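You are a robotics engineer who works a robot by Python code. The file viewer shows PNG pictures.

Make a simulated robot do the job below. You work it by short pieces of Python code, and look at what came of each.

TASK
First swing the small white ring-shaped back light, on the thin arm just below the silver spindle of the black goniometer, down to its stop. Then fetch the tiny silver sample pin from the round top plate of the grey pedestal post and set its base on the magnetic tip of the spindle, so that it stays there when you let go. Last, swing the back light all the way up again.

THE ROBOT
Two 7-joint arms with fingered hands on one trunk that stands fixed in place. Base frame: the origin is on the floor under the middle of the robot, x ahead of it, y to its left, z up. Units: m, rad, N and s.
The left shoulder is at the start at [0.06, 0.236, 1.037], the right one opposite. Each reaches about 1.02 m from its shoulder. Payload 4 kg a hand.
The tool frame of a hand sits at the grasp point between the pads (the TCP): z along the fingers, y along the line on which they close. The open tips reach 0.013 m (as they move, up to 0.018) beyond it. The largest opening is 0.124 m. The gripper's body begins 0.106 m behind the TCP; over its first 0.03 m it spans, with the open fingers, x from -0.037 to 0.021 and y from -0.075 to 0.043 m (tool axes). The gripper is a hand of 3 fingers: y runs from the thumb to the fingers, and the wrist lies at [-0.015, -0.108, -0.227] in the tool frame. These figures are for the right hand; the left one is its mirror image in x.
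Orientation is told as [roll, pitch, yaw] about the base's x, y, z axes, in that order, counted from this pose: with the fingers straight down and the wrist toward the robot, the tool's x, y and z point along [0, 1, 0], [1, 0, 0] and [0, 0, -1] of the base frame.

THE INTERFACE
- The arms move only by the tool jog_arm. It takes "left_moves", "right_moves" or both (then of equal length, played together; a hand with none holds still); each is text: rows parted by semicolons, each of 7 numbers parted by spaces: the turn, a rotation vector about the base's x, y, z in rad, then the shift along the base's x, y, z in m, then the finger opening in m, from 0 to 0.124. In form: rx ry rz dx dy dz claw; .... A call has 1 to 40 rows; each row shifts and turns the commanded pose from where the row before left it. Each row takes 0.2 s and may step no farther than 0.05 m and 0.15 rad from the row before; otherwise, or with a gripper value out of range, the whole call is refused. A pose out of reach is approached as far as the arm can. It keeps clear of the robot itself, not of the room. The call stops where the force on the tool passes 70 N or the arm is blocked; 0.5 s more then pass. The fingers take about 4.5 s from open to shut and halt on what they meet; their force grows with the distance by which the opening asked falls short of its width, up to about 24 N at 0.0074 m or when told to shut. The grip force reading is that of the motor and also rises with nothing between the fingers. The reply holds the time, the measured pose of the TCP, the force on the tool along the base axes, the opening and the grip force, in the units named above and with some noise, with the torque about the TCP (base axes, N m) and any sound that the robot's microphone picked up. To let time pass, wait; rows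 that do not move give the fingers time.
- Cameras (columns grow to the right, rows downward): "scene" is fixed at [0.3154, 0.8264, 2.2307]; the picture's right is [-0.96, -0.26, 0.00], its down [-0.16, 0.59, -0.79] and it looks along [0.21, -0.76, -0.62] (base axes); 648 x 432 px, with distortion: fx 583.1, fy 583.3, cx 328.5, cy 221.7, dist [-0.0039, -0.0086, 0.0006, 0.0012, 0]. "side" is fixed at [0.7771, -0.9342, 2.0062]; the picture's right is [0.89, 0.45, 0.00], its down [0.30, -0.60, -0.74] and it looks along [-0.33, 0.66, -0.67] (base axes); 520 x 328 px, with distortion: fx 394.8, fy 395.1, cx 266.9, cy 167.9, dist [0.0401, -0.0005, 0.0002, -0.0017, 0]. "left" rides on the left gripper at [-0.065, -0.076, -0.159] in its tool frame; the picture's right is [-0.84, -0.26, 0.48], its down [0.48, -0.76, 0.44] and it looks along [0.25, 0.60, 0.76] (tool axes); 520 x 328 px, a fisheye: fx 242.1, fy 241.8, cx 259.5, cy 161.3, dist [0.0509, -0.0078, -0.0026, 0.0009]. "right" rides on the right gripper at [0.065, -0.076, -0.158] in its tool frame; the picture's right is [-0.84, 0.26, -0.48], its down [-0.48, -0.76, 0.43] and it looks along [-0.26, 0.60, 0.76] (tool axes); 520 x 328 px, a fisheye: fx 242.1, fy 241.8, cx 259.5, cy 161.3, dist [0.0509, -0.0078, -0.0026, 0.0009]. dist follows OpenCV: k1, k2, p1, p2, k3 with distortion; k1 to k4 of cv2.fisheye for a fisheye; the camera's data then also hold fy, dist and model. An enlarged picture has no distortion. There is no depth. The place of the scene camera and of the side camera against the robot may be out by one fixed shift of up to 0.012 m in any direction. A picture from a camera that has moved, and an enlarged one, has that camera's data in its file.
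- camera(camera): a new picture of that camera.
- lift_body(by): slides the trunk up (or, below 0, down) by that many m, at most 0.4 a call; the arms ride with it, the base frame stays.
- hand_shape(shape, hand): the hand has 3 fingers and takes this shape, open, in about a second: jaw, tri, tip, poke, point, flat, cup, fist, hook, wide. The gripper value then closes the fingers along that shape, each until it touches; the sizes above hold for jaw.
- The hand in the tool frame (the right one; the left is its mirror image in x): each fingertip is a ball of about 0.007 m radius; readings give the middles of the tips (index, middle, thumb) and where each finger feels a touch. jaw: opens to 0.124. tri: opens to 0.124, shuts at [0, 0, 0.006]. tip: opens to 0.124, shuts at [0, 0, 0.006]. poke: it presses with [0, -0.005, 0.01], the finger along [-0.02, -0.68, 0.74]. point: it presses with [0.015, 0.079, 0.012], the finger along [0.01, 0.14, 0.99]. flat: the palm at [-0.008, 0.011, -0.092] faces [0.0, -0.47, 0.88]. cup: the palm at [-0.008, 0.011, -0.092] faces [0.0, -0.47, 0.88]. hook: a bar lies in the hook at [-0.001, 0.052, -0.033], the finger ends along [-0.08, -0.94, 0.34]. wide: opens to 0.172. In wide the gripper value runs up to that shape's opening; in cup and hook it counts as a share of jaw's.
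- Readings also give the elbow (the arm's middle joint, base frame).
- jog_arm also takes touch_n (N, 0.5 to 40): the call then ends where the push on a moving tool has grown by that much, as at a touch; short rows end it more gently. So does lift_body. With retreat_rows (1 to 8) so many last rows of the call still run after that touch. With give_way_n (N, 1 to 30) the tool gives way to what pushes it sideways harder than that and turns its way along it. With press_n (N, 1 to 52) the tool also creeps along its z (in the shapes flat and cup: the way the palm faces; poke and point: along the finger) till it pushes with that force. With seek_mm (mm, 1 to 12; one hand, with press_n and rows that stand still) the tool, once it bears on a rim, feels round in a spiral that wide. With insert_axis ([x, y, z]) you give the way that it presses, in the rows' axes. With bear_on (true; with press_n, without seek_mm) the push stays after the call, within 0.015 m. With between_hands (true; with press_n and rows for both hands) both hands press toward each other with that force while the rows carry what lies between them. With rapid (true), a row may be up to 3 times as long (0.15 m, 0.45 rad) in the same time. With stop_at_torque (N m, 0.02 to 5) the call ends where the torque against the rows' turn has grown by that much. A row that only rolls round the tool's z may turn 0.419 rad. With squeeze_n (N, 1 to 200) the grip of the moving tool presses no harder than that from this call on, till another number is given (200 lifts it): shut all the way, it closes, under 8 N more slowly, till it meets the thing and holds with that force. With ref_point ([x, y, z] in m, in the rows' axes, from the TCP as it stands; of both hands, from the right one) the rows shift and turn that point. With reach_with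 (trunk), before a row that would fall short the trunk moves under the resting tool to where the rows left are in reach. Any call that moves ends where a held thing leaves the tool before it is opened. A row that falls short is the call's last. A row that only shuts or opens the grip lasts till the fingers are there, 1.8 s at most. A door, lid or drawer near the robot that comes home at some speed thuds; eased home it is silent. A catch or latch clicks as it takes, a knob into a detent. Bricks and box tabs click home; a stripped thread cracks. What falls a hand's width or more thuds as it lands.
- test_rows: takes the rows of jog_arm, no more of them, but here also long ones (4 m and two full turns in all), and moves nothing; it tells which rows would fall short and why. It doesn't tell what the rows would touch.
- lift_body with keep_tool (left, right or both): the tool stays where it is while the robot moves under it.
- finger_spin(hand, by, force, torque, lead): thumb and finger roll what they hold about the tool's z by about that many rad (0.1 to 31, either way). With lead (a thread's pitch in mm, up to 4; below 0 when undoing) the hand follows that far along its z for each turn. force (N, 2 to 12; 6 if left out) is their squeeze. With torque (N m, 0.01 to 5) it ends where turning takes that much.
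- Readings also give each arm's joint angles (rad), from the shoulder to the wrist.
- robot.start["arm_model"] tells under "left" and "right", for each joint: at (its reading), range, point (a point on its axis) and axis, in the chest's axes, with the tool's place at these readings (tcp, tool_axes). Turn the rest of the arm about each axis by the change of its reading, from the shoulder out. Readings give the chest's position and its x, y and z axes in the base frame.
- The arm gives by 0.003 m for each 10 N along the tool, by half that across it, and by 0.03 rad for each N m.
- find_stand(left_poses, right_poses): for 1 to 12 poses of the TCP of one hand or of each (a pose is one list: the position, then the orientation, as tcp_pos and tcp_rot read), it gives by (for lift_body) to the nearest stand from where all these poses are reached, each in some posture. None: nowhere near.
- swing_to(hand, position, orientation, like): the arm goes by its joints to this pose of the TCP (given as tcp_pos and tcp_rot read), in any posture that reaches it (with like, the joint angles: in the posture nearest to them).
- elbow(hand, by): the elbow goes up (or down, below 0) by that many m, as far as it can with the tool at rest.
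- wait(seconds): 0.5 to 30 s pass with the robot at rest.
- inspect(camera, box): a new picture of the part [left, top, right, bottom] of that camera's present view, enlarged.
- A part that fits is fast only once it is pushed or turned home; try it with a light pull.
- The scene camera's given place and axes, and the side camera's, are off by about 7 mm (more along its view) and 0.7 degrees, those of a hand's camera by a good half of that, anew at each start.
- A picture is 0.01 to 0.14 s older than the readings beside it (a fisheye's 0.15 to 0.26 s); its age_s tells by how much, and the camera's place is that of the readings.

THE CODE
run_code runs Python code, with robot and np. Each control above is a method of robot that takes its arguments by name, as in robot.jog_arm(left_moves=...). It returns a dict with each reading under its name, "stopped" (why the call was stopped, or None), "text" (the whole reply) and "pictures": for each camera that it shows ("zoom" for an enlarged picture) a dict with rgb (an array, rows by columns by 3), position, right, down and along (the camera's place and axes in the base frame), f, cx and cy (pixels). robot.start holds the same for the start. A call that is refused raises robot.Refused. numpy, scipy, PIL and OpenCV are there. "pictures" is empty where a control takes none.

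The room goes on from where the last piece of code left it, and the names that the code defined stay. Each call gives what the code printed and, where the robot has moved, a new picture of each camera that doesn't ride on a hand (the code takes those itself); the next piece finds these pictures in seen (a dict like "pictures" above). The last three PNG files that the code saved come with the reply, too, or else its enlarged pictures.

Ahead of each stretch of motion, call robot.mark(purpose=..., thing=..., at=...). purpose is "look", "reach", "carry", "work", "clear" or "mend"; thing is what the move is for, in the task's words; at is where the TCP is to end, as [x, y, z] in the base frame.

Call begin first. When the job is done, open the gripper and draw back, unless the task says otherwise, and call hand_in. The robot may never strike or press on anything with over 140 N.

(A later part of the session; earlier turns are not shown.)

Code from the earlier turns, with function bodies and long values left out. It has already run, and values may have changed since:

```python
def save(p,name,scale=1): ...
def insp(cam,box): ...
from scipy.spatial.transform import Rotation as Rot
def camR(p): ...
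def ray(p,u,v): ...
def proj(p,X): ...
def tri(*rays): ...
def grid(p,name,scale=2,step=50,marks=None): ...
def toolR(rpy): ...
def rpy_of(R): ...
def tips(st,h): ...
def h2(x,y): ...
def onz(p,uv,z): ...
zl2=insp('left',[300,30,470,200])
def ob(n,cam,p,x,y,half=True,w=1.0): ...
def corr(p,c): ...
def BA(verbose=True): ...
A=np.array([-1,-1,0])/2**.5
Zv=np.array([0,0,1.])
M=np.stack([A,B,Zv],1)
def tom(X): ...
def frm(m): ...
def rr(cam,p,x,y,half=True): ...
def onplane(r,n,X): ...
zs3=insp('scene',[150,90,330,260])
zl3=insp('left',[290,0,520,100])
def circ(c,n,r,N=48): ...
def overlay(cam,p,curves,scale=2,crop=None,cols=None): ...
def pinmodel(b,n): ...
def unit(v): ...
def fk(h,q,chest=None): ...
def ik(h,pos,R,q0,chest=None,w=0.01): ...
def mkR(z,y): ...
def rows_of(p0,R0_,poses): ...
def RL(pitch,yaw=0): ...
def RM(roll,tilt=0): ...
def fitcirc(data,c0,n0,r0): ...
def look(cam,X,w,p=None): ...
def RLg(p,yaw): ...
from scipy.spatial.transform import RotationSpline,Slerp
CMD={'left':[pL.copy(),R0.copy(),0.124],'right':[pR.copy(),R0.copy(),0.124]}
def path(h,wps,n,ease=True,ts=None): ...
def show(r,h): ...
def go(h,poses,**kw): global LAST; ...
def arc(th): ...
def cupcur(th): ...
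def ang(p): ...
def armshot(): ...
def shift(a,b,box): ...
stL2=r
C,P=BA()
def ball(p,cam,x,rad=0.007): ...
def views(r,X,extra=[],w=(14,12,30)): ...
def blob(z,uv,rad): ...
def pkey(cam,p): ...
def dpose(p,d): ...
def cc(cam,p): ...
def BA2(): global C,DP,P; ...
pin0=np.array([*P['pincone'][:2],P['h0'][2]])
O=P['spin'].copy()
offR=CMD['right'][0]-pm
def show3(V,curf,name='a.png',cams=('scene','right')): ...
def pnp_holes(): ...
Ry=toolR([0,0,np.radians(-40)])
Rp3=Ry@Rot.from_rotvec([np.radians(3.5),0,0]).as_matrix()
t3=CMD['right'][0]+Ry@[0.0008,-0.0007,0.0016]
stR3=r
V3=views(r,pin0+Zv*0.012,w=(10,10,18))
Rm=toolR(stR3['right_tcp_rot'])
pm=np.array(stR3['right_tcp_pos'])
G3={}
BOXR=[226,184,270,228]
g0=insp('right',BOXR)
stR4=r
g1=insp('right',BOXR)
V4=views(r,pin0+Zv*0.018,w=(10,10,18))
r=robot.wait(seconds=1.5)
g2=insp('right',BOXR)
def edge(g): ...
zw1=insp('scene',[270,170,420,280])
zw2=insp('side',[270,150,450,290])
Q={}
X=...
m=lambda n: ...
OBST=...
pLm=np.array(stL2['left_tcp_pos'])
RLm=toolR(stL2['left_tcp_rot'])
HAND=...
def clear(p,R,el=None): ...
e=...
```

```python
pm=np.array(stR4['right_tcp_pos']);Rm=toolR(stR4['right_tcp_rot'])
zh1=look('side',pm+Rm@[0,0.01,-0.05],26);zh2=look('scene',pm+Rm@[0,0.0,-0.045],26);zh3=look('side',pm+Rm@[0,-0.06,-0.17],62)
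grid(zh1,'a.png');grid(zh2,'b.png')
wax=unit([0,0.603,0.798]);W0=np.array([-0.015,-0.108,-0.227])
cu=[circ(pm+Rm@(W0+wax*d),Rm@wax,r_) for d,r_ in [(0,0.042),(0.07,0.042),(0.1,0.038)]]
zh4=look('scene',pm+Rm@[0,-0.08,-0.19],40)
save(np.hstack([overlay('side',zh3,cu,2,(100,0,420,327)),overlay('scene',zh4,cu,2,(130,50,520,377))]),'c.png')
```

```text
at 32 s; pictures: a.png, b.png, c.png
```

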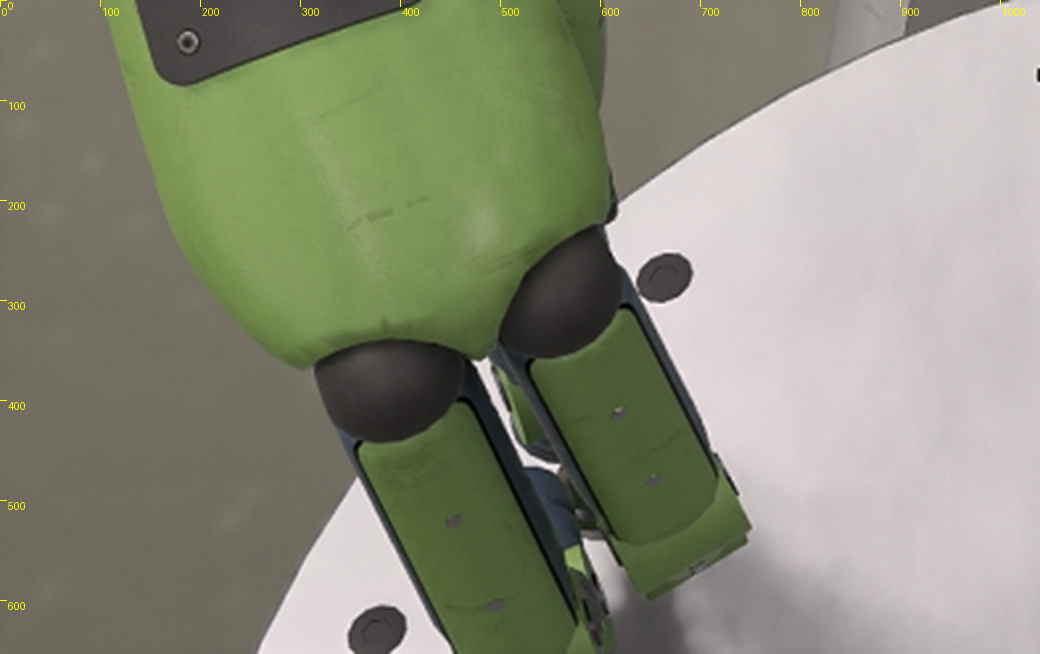

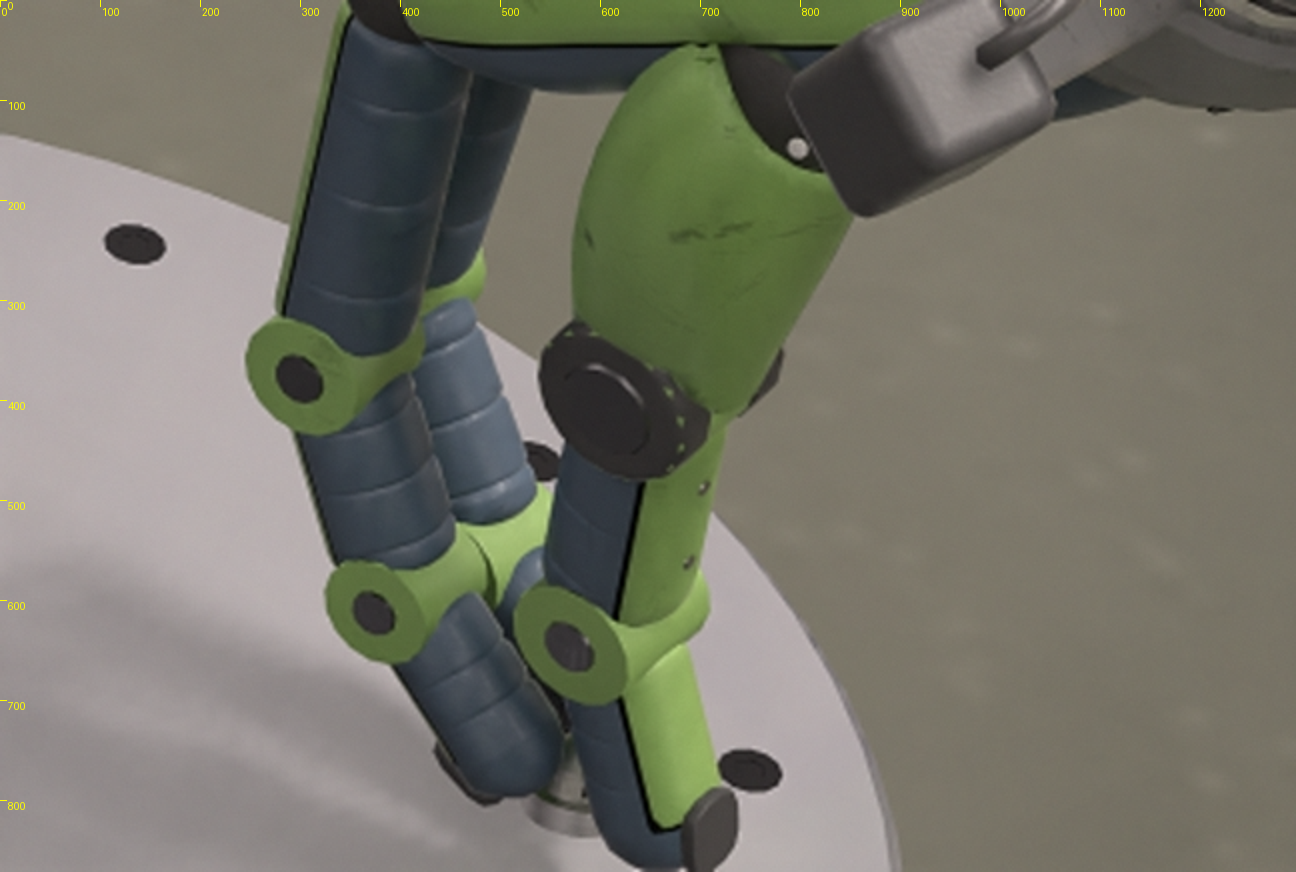

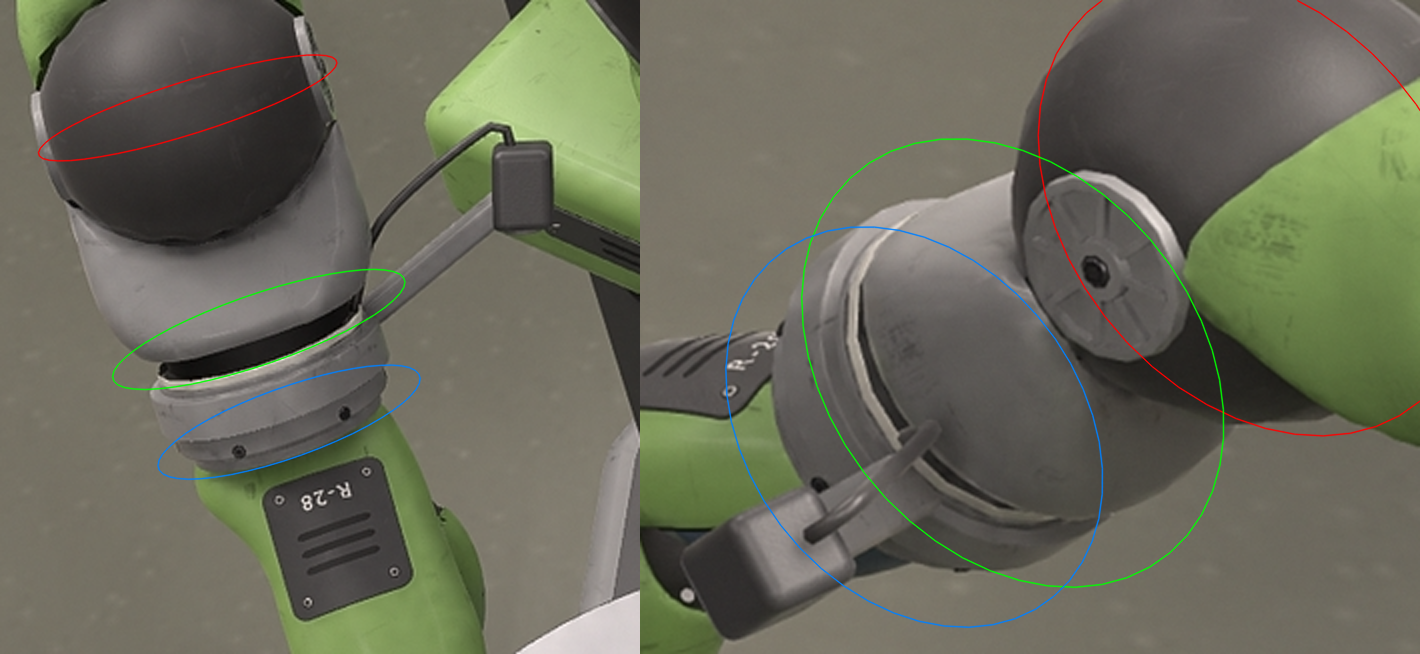

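```python
zh5=look('side',pm+Rm@[0,0.035,-0.035],18)
tl=lambda X:(X-pm)@Rm
print('idx PIP disc',[ (tl(x[0]),x[1]) for x in [tri(rr('scene',zh2,299,377),rr('side',zh1,728,475))]])
print('idx DIP disc',tl(onplane(rr('scene',zh2,374,611),Rm[:,0],pm+Rm@[0.018,0,0])))
print('th MCP disc',tl(onplane(rr('scene',zh2,607,409),Rm[:,0],pm+Rm@[0.015,0,0])))
for z_ in (-0.08,-0.085,-0.09): print('MCP',z_,tl(onplane(rr('side',zh1,390,370),Rm[:,2],pm+Rm@[0,0,z_])),tl(onplane(rr('side',zh1,552,288),Rm[:,2],pm+Rm@[0,0,z_])))
cu=[]
for c,hw in [([.0105,.024,-.045],0.009),([-.0125,.035,-.042],0.009),([-.0105,.024,-.012],0.008)]:
    for s in(-1,1): cu.append(circ(pm+Rm@(np.array(c)+[s*hw,0,0]),Rm[:,0],0.0072))
save(overlay('side',zh5,cu),'a.png');save(overlay('scene',zh2,cu),'b.png')
```

```text
idx PIP disc [(array([ 0.0203,  0.0363, -0.0415]), array([0.0002, 0.0002]))]
idx DIP disc [ 0.018   0.0218 -0.0135]
th MCP disc [ 0.015  -0.0065 -0.0604]
MCP -0.08 [-0.013   0.0279 -0.08  ] [ 0.008   0.0245 -0.08  ]
MCP -0.085 [-0.0124  0.031  -0.085 ] [ 0.0084  0.0276 -0.085 ]
MCP -0.09 [-0.0118  0.034  -0.09  ] [ 0.0089  0.0307 -0.09  ]
at 32 s; pictures: a.png, b.png
```

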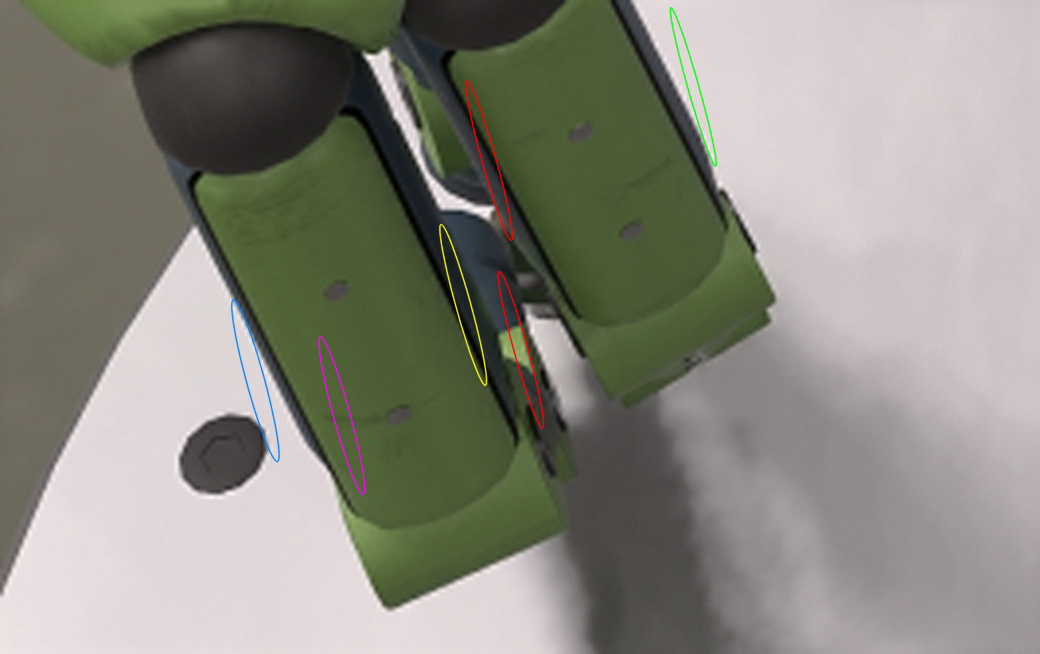

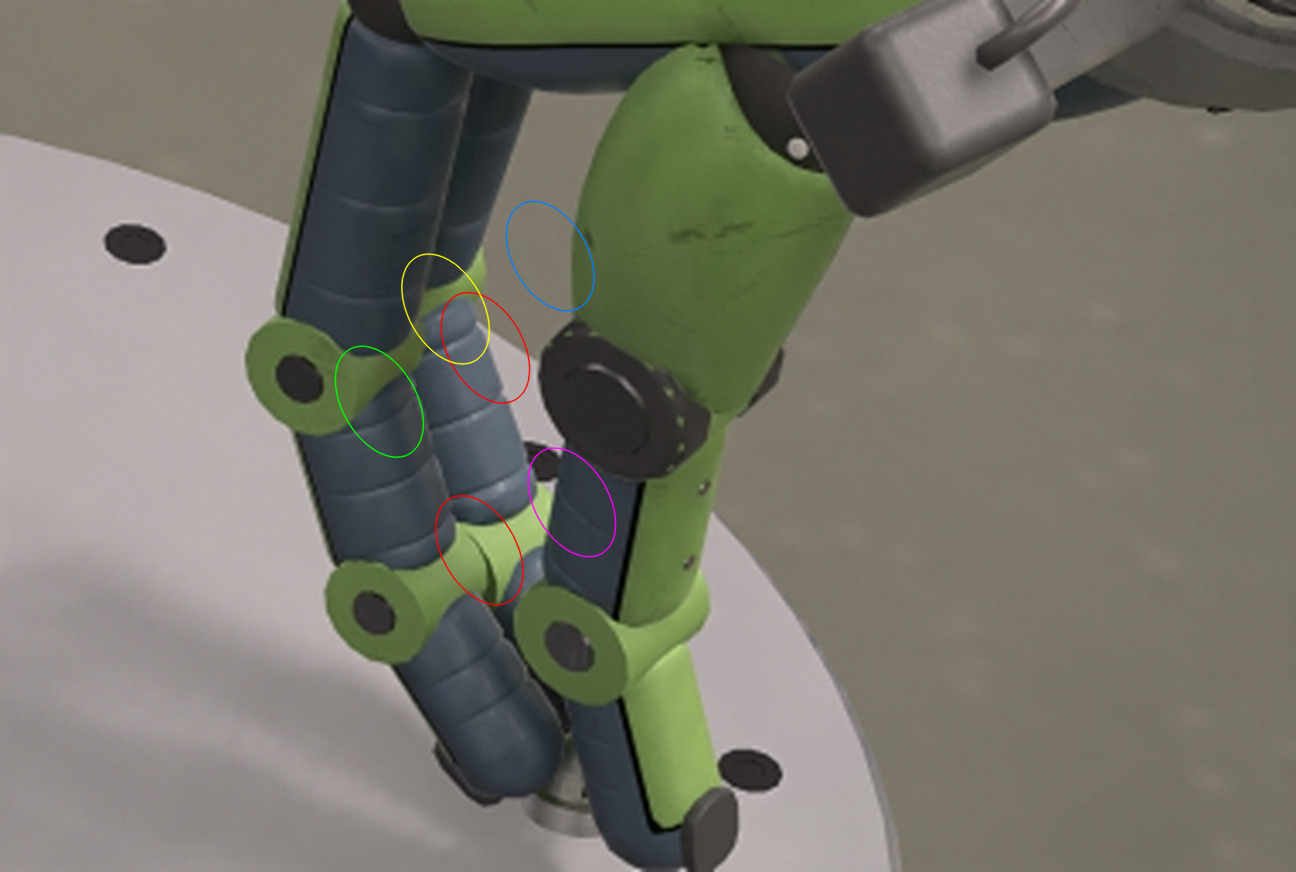

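```python
HAND.update({'idx1':([.009,.006,.005],[.0095,.022,-.0135],.009),'idx2':([.0095,.022,-.0135],[.011,.036,-.0415],.011),'idx3':([.011,.036,-.0415],[.009,.028,-.086],.0115),
'mid1':([-.009,.006,.005],[-.01,.026,-.011],.009),'mid2':([-.01,.026,-.011],[-.0125,.049,-.038],.011),'mid3':([-.0125,.049,-.038],[-.0125,.032,-.086],.0115),
'palm':([-.003,.01,-.1],[-.008,-.04,-.14],.027),'wrist':([-.015,-.075,-.183],[-.015,-.108,-.227],.044),'flange':([-.015,-.058,-.16],[-.015,-.06,-.163],.038)})
for ro in (12,15,18,21):
    R=RM(np.radians(ro),np.radians(4));p=O-A*0.002-R@[0,0,0.015];print(ro,clear(p,R))
Rmt=RM(np.radians(17),np.radians(4))
pinT=np.array([0.0,0.0003,0.0152]) # base centre, tool frame (first guess)
def tcp_for(m_,R=None): 
    R=Rmt if R is None else R;return frm(m_)-R@pinT
sl=Slerp([0,1],Rot.from_matrix([Rp3,Rmt]))
wps=[(np.array([0.265,-0.555,1.20]),sl(0.12).as_matrix(),0),(np.array([0.50,-0.335,1.42]),sl(0.75).as_matrix(),0),(tcp_for([0.2,0.04,0.03]),Rmt,0),(tcp_for([0.03,0.006,0.003]),Rmt,0)]
ps=path('right',wps,36)
q=np.array(stR4['right_joint angles'])
for i,(p,R,g) in enumerate(ps):
    q,e=ik('right',p,R,q);el=fk('right',q)[2][3]
    if i%2: print(i,p,tom(p),clear(p,R,el)[0],np.round(q,2))
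print(max(np.linalg.norm(a[0]-b[0]) for a,b in zip(ps,ps[1:])),max(Rot.from_matrix(a[1]@b[1].T).magnitude() for a,b in zip(ps,ps[1:])))
print(robot.test_rows(right_moves=rows_of(*CMD['right'][:2],ps))['text'])
```

```text
12 [(0.0032, 'mid3', 'pipe'), (0.0043, 'wrist', 'bar'), (0.0066, 'idx2', 'lens'), (0.0066, 'idx3', 'pipe')]
15 [(0.0041, 'mid3', 'pipe'), (0.0063, 'idx2', 'lens'), (0.0064, 'idx3', 'pipe'), (0.0075, 'wrist', 'bar')]
18 [(0.005, 'mid3', 'tube'), (0.0051, 'mid3', 'pipe'), (0.0055, 'mid2', 'tube'), (0.0062, 'idx2', 'lens')]
21 [(0.0023, 'mid3', 'tube'), (0.0028, 'mid2', 'tube'), (0.0062, 'idx2', 'lens'), (0.0062, 'idx3', 'pipe')]
1 [ 0.2308 -0.5903  1.065 ] [ 0.8477  0.0789 -0.333 ] (0.291, 'cam', 'hose') [ 0.43 -0.58 -0.42  2.22 -0.48  0.65  0.  ]
3 [ 0.2354 -0.5855  1.0875] [ 0.841   0.079  -0.3105] (0.2932, 'cam', 'hose') [ 0.41 -0.6  -0.39  2.18 -0.45  0.72  0.01]
5 [ 0.2433 -0.5772  1.1236] [ 0.8296  0.0793 -0.2743] (0.2991, 'idx3', 'hose') [ 0.39 -0.61 -0.35  2.1  -0.4   0.82  0.03]
7 [ 0.2555 -0.5646  1.1709] [ 0.8121  0.0796 -0.2271] (0.2848, 'idx2', 'hose') [ 0.37 -0.61 -0.3   1.99 -0.34  0.95  0.06]
9 [ 0.2746 -0.5453  1.2242] [ 0.7849  0.0797 -0.1738] (0.2646, 'idx1', 'hose') [ 0.35 -0.59 -0.25  1.86 -0.25  1.07  0.13]
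11 [ 0.3032 -0.5171  1.2777] [ 0.7448  0.0794 -0.1202] (0.2389, 'idx1', 'hose') [ 0.32 -0.56 -0.22  1.74 -0.12  1.16  0.23]
13 [ 0.342  -0.4797  1.327 ] [ 0.6909  0.0785 -0.071 ] (0.2155, 'idx1', 'hose') [ 0.31 -0.52 -0.16  1.66 -0.    1.19  0.38]
15 [ 0.39   -0.4344  1.3685] [ 0.6249  0.0765 -0.0295] (0.1926, 'idx1', 'hose') [ 0.29 -0.49 -0.09  1.63  0.11  1.13  0.55]
17 [ 0.4453 -0.3837  1.4002] [0.5499 0.0733 0.0022] (0.1602, 'mid1', 'hose') [ 0.28 -0.45  0.    1.66  0.22  0.99  0.72]
19 [ 0.5047 -0.3309  1.4213] [0.4706 0.0686 0.0233] (0.1412, 'mid2', 'hose') [ 0.27 -0.4   0.11  1.71  0.31  0.77  0.87]
21 [ 0.5651 -0.2793  1.4322] [0.3914 0.0624 0.0342] (0.1156, 'mid2', 'tube2') [ 0.3  -0.31  0.25  1.72  0.31  0.57  1.02]
23 [ 0.6256 -0.2307  1.4345] [0.3143 0.054  0.0365] (0.084, 'mid3', 'tube2') [ 0.35 -0.18  0.43  1.71  0.22  0.36  1.21]
25 [ 0.6844 -0.1865  1.4305] [0.2414 0.0436 0.0325] (0.0511, 'mid3', 'tube') [ 0.47 -0.02  0.68  1.67 -0.31  0.18  1.78]
27 [ 0.7392 -0.1481  1.4226] [0.1755 0.032  0.0246] (0.0345, 'mid3', 'wall') [ 0.12  0.15  0.44  1.57 -1.09  0.19  2.53]
29 [ 0.786  -0.1169  1.414 ] [0.1204 0.0211 0.016 ] (0.0229, 'mid3', 'tube') [-0.    0.29  0.38  1.44 -1.26  0.24  2.67]
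31 [ 0.8212 -0.0938  1.4068] [0.0791 0.0125 0.0088] (0.0138, 'mid3', 'tube') [-0.06  0.4   0.37  1.33 -1.3   0.27  2.68]
33 [ 0.843  -0.0796  1.4023] [0.0537 0.0071 0.0043] (0.0027, 'mid3', 'pipe') [-0.08  0.47  0.37  1.25 -1.31  0.29  2.66]
35 [ 0.8503 -0.0749  1.4008] [0.0452 0.0053 0.0028] (0.0026, 'mid3', 'pipe') [-0.09  0.49  0.37  1.22 -1.3   0.3   2.65]
0.041216898208256525 0.10256421097112917
every row is in reach
right fingertips at the last pose, as now bent (base frame): [[0.859, -0.076, 1.406], [0.854, -0.072, 1.39], [0.847, -0.061, 1.403]]
at 32 s; pictures: scene, side
```

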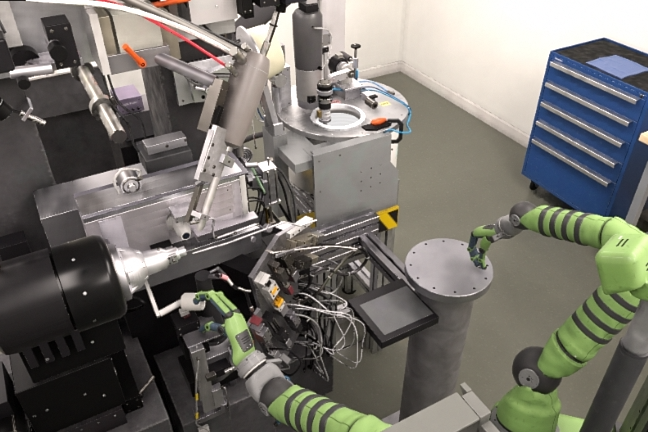

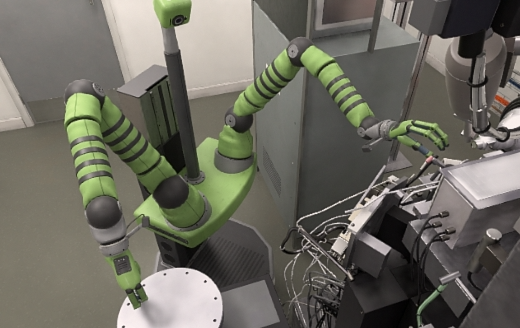

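```python
wps=[(np.array([0.265,-0.555,1.20]),sl(0.12).as_matrix(),0),(np.array([0.495,-0.33,1.42]),sl(0.75).as_matrix(),0),(tcp_for([0.2,0.055,0.03]),Rmt,0),(tcp_for([0.04,0.028,0.009])+offR*0.5,Rmt,0)]
ps=path('right',wps,38)
print([clear(p,R)[0] for p,R,g in ps[26::2]])
r=go('right',ps);stR5=r
g3=insp('right',BOXR)
pm=np.array(r['right_tcp_pos']);Rm=toolR(r['right_tcp_rot']);print(tom(pm+Rm@pinT),M.T@Rm)
save(np.hstack([g2['rgb'],g3['rgb']]),'a.png',1.2)
L5=look('left',(pm+Rm@pinT+O)/2,40);grid(L5,'b.png')
S5=look('scene',frm([0.08,0.02,0]),75);grid(S5,'c.png')
```

```text
[(0.0727, 'mid3', 'tube'), (0.0399, 'mid3', 'wall'), (0.0377, 'mid3', 'wall'), (0.0305, 'mid3', 'tube'), (0.0237, 'mid3', 'tube'), (0.0203, 'idx1', 'nozzle')]
t 36.5 stopped stopped in row 22 (right hand): the held thing left the tool; the commanded pose is now the measured one
 pos [ 0.5067 -0.319   1.4247] m [0.4608 0.0756 0.0267] rot [1.21, 0.244, -0.748] cmd [ 0.8285 -0.0676  1.4068] [ 1.5921  0.296  -0.7124]
  right_contact_force [-0.1, -0.5, 1.0]
  right_moment [0.01, 0.0, -0.02]
  right_finger_gap 0.0004
  right_grip_force 3.1
  right_shape jaw
  right_fingertips [[0.0087, 0.0048, 0.0058], [-0.0097, 0.0037, 0.0053], [0.0006, -0.0068, 0.0078]]
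  right_joint angles [0.305, -0.408, 0.152, 1.721, 0.319, 0.756, 0.888]
  right_elbow [-0.0563, -0.323, 1.4079]
  right joints allow a turn about the tool's z of [2.094, -4.363]
  trunk travel left (down, up) [-0.4, 0.19]
  chest position [0.0027, -0.001, 1.0367]
  heard thud
  stopped in row 22 (right hand) the held thing left the tool; the commanded pose is now the measured one
[0.4466 0.0772 0.0214] [[-0.3612 -0.0363 -0.9318]
 [-0.2127 -0.9697  0.1202]
 [ 0.9079 -0.2416 -0.3426]]
Traceback (most recent call last):
  File "code36", line 9, in <module>
    L5=look('left',(pm+Rm@pinT+O)/2,40);grid(L5,'b.png')
  File "code13", line 24, in look
    return insp(cam,[max(0,c[0]-w),max(0,c[1]-hh),min(W,c[0]+w),min(H,c[1]+hh)])
  File "code2", line 7, in insp
    return robot.inspect(camera=cam,box=[int(round(b)) for b in box])['pictures']['zoom']
           ~~~~~~~~~~~~~^^^^^^^^^^^^^^^^^^^^^^^^^^^^^^^^^^^^^^^^^^^^^
Refused: -10 is not a number from 0 to 328
at 37 s; pictures: scene, side, a.png
```

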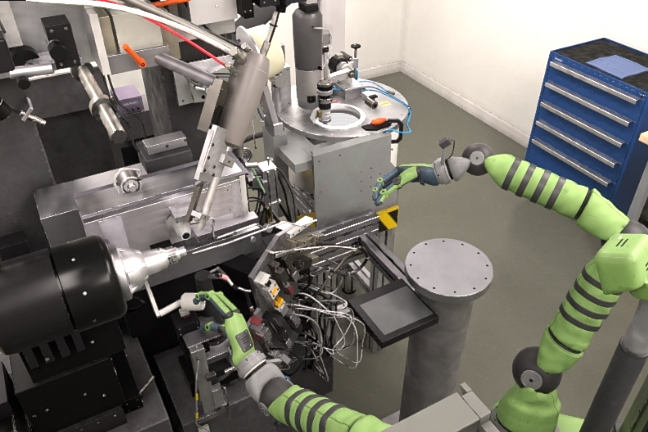

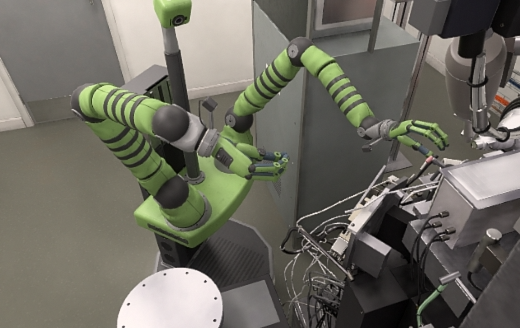

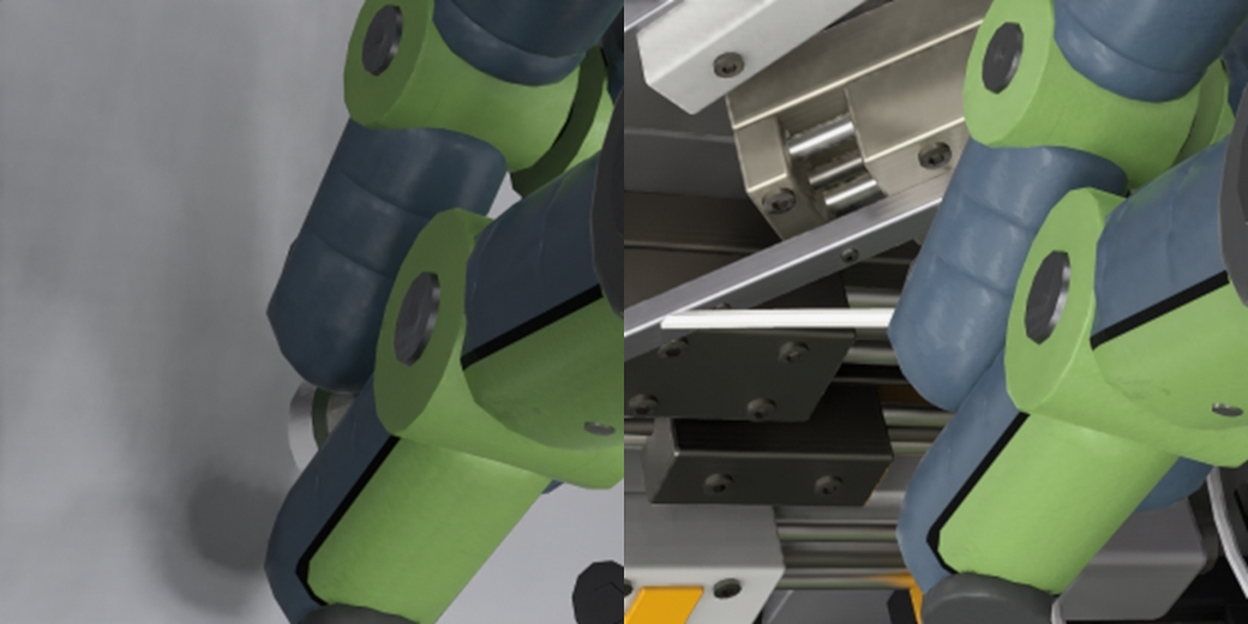

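```python
f1=insp('side',[200,255,320,328]);f2=insp('scene',[340,270,450,350]);f3=insp('side',[170,200,330,300])
grid(f1,'a.png');grid(f2,'b.png');grid(f3,'c.png')
```

```text
at 37 s; pictures: a.png, b.png, c.png
```

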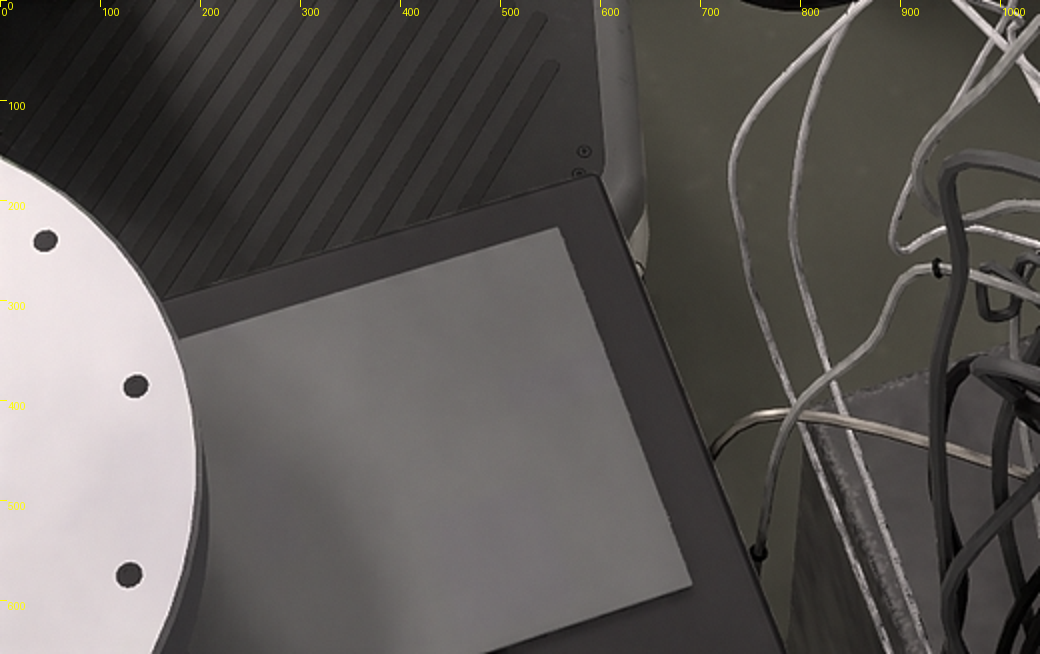

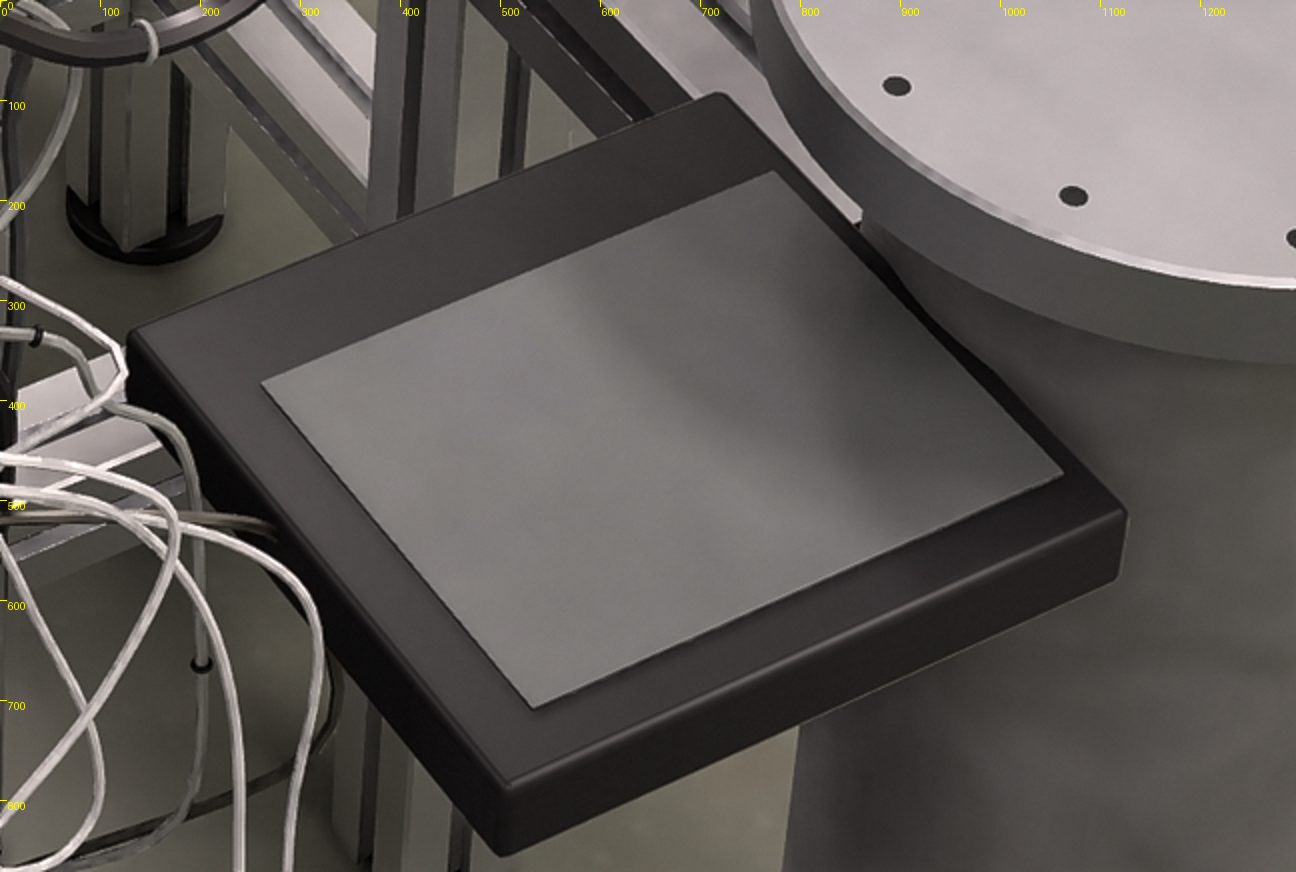

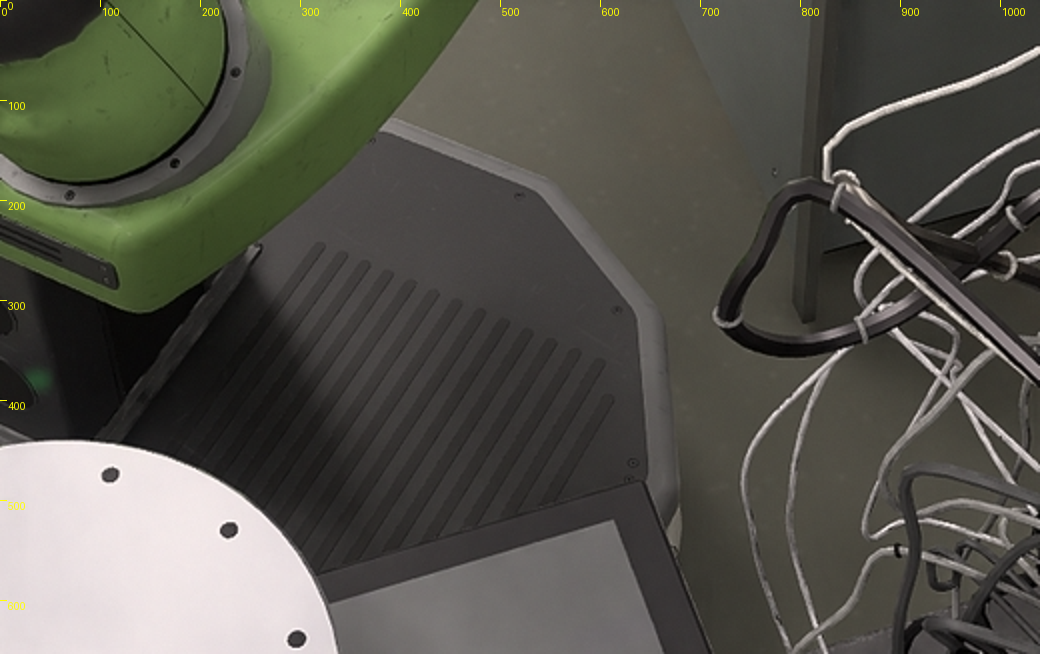

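```python
pr=robot.camera(camera='right')['pictures']['right'];pl=robot.camera(camera='left')['pictures']['left']
grid(pr,'a.png');grid(pl,'b.png')
f4=insp('scene',[300,330,450,432]);grid(f4,'c.png')
```

```text
at 37 s; pictures: a.png, b.png, c.png
```

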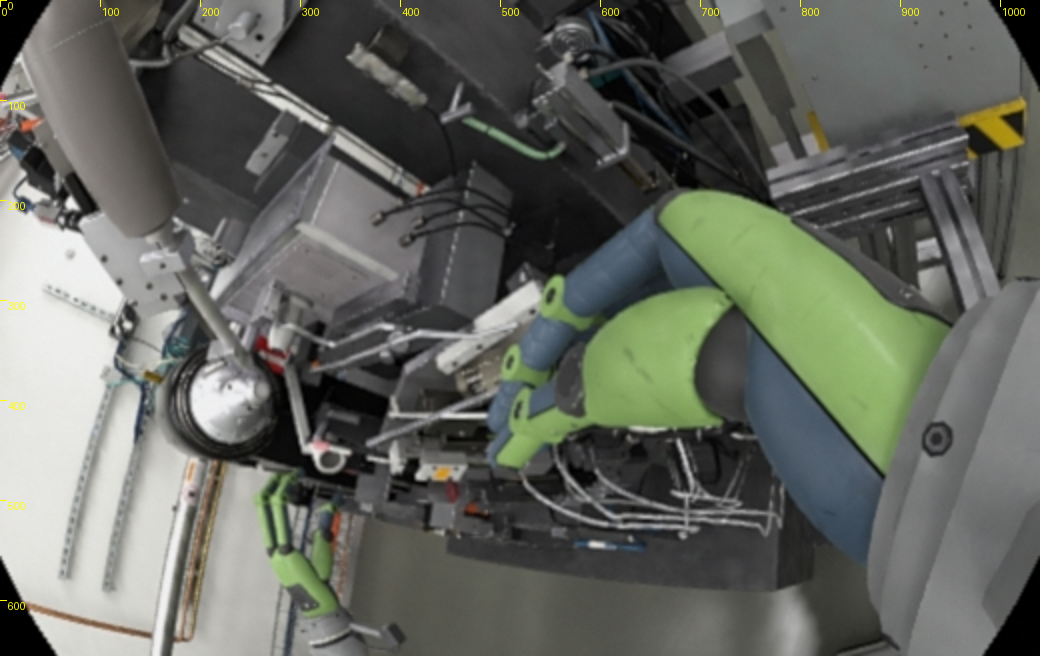

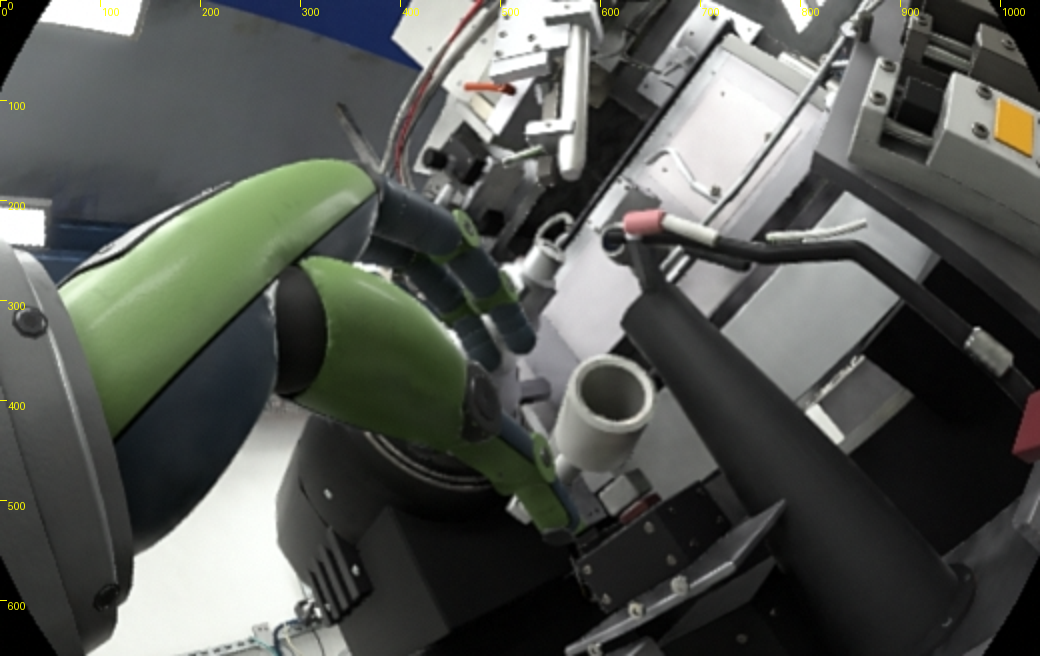

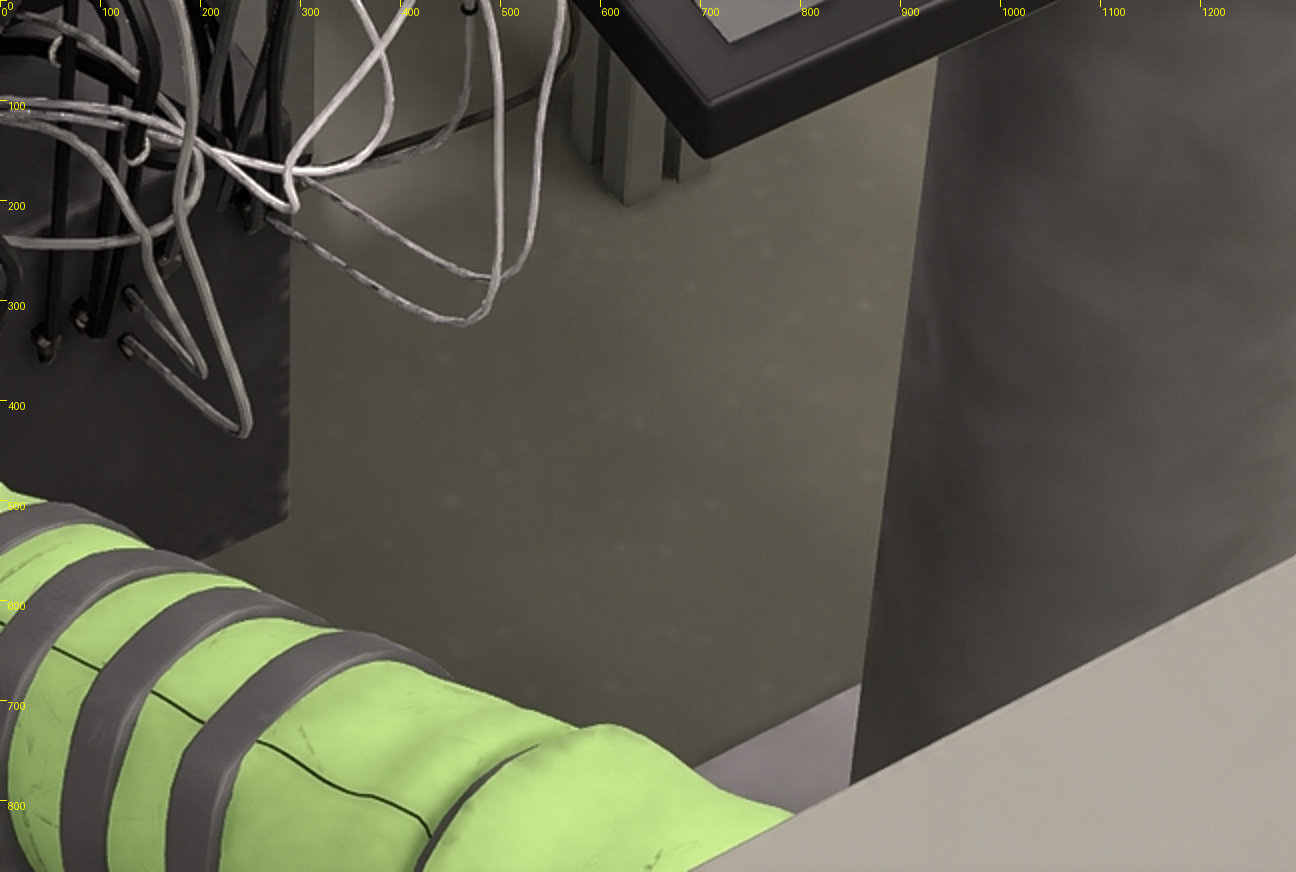

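```python
def bright(im,g=0.6): return (255*(im/255.)**g).astype(np.uint8)
T=[insp('right',b) for b in ([220,250,300,328],[290,250,370,328],[360,250,440,328],[330,200,410,280])]
save(bright(np.vstack([np.hstack([T[0]['rgb'],T[1]['rgb']]),np.hstack([T[2]['rgb'],T[3]['rgb']])])),'a.png',1.2)
T2=[insp('side',b) for b in ([250,200,350,263],[270,260,378,328],[340,200,440,263],[110,260,230,328])]
save(bright(np.vstack([np.hstack([T2[0]['rgb'],T2[1]['rgb']]),np.hstack([T2[2]['rgb'],T2[3]['rgb']])])),'b.png',1.4)
T3=[insp('scene',b) for b in ([280,210,360,264],[280,260,360,314],[280,310,360,364],[355,160,435,214])]
save(bright(np.vstack([np.hstack([T3[0]['rgb'],T3[1]['rgb']]),np.hstack([T3[2]['rgb'],T3[3]['rgb']])])),'c.png',1.1)
```

```text
at 37 s; pictures: a.png, b.png, c.png
```

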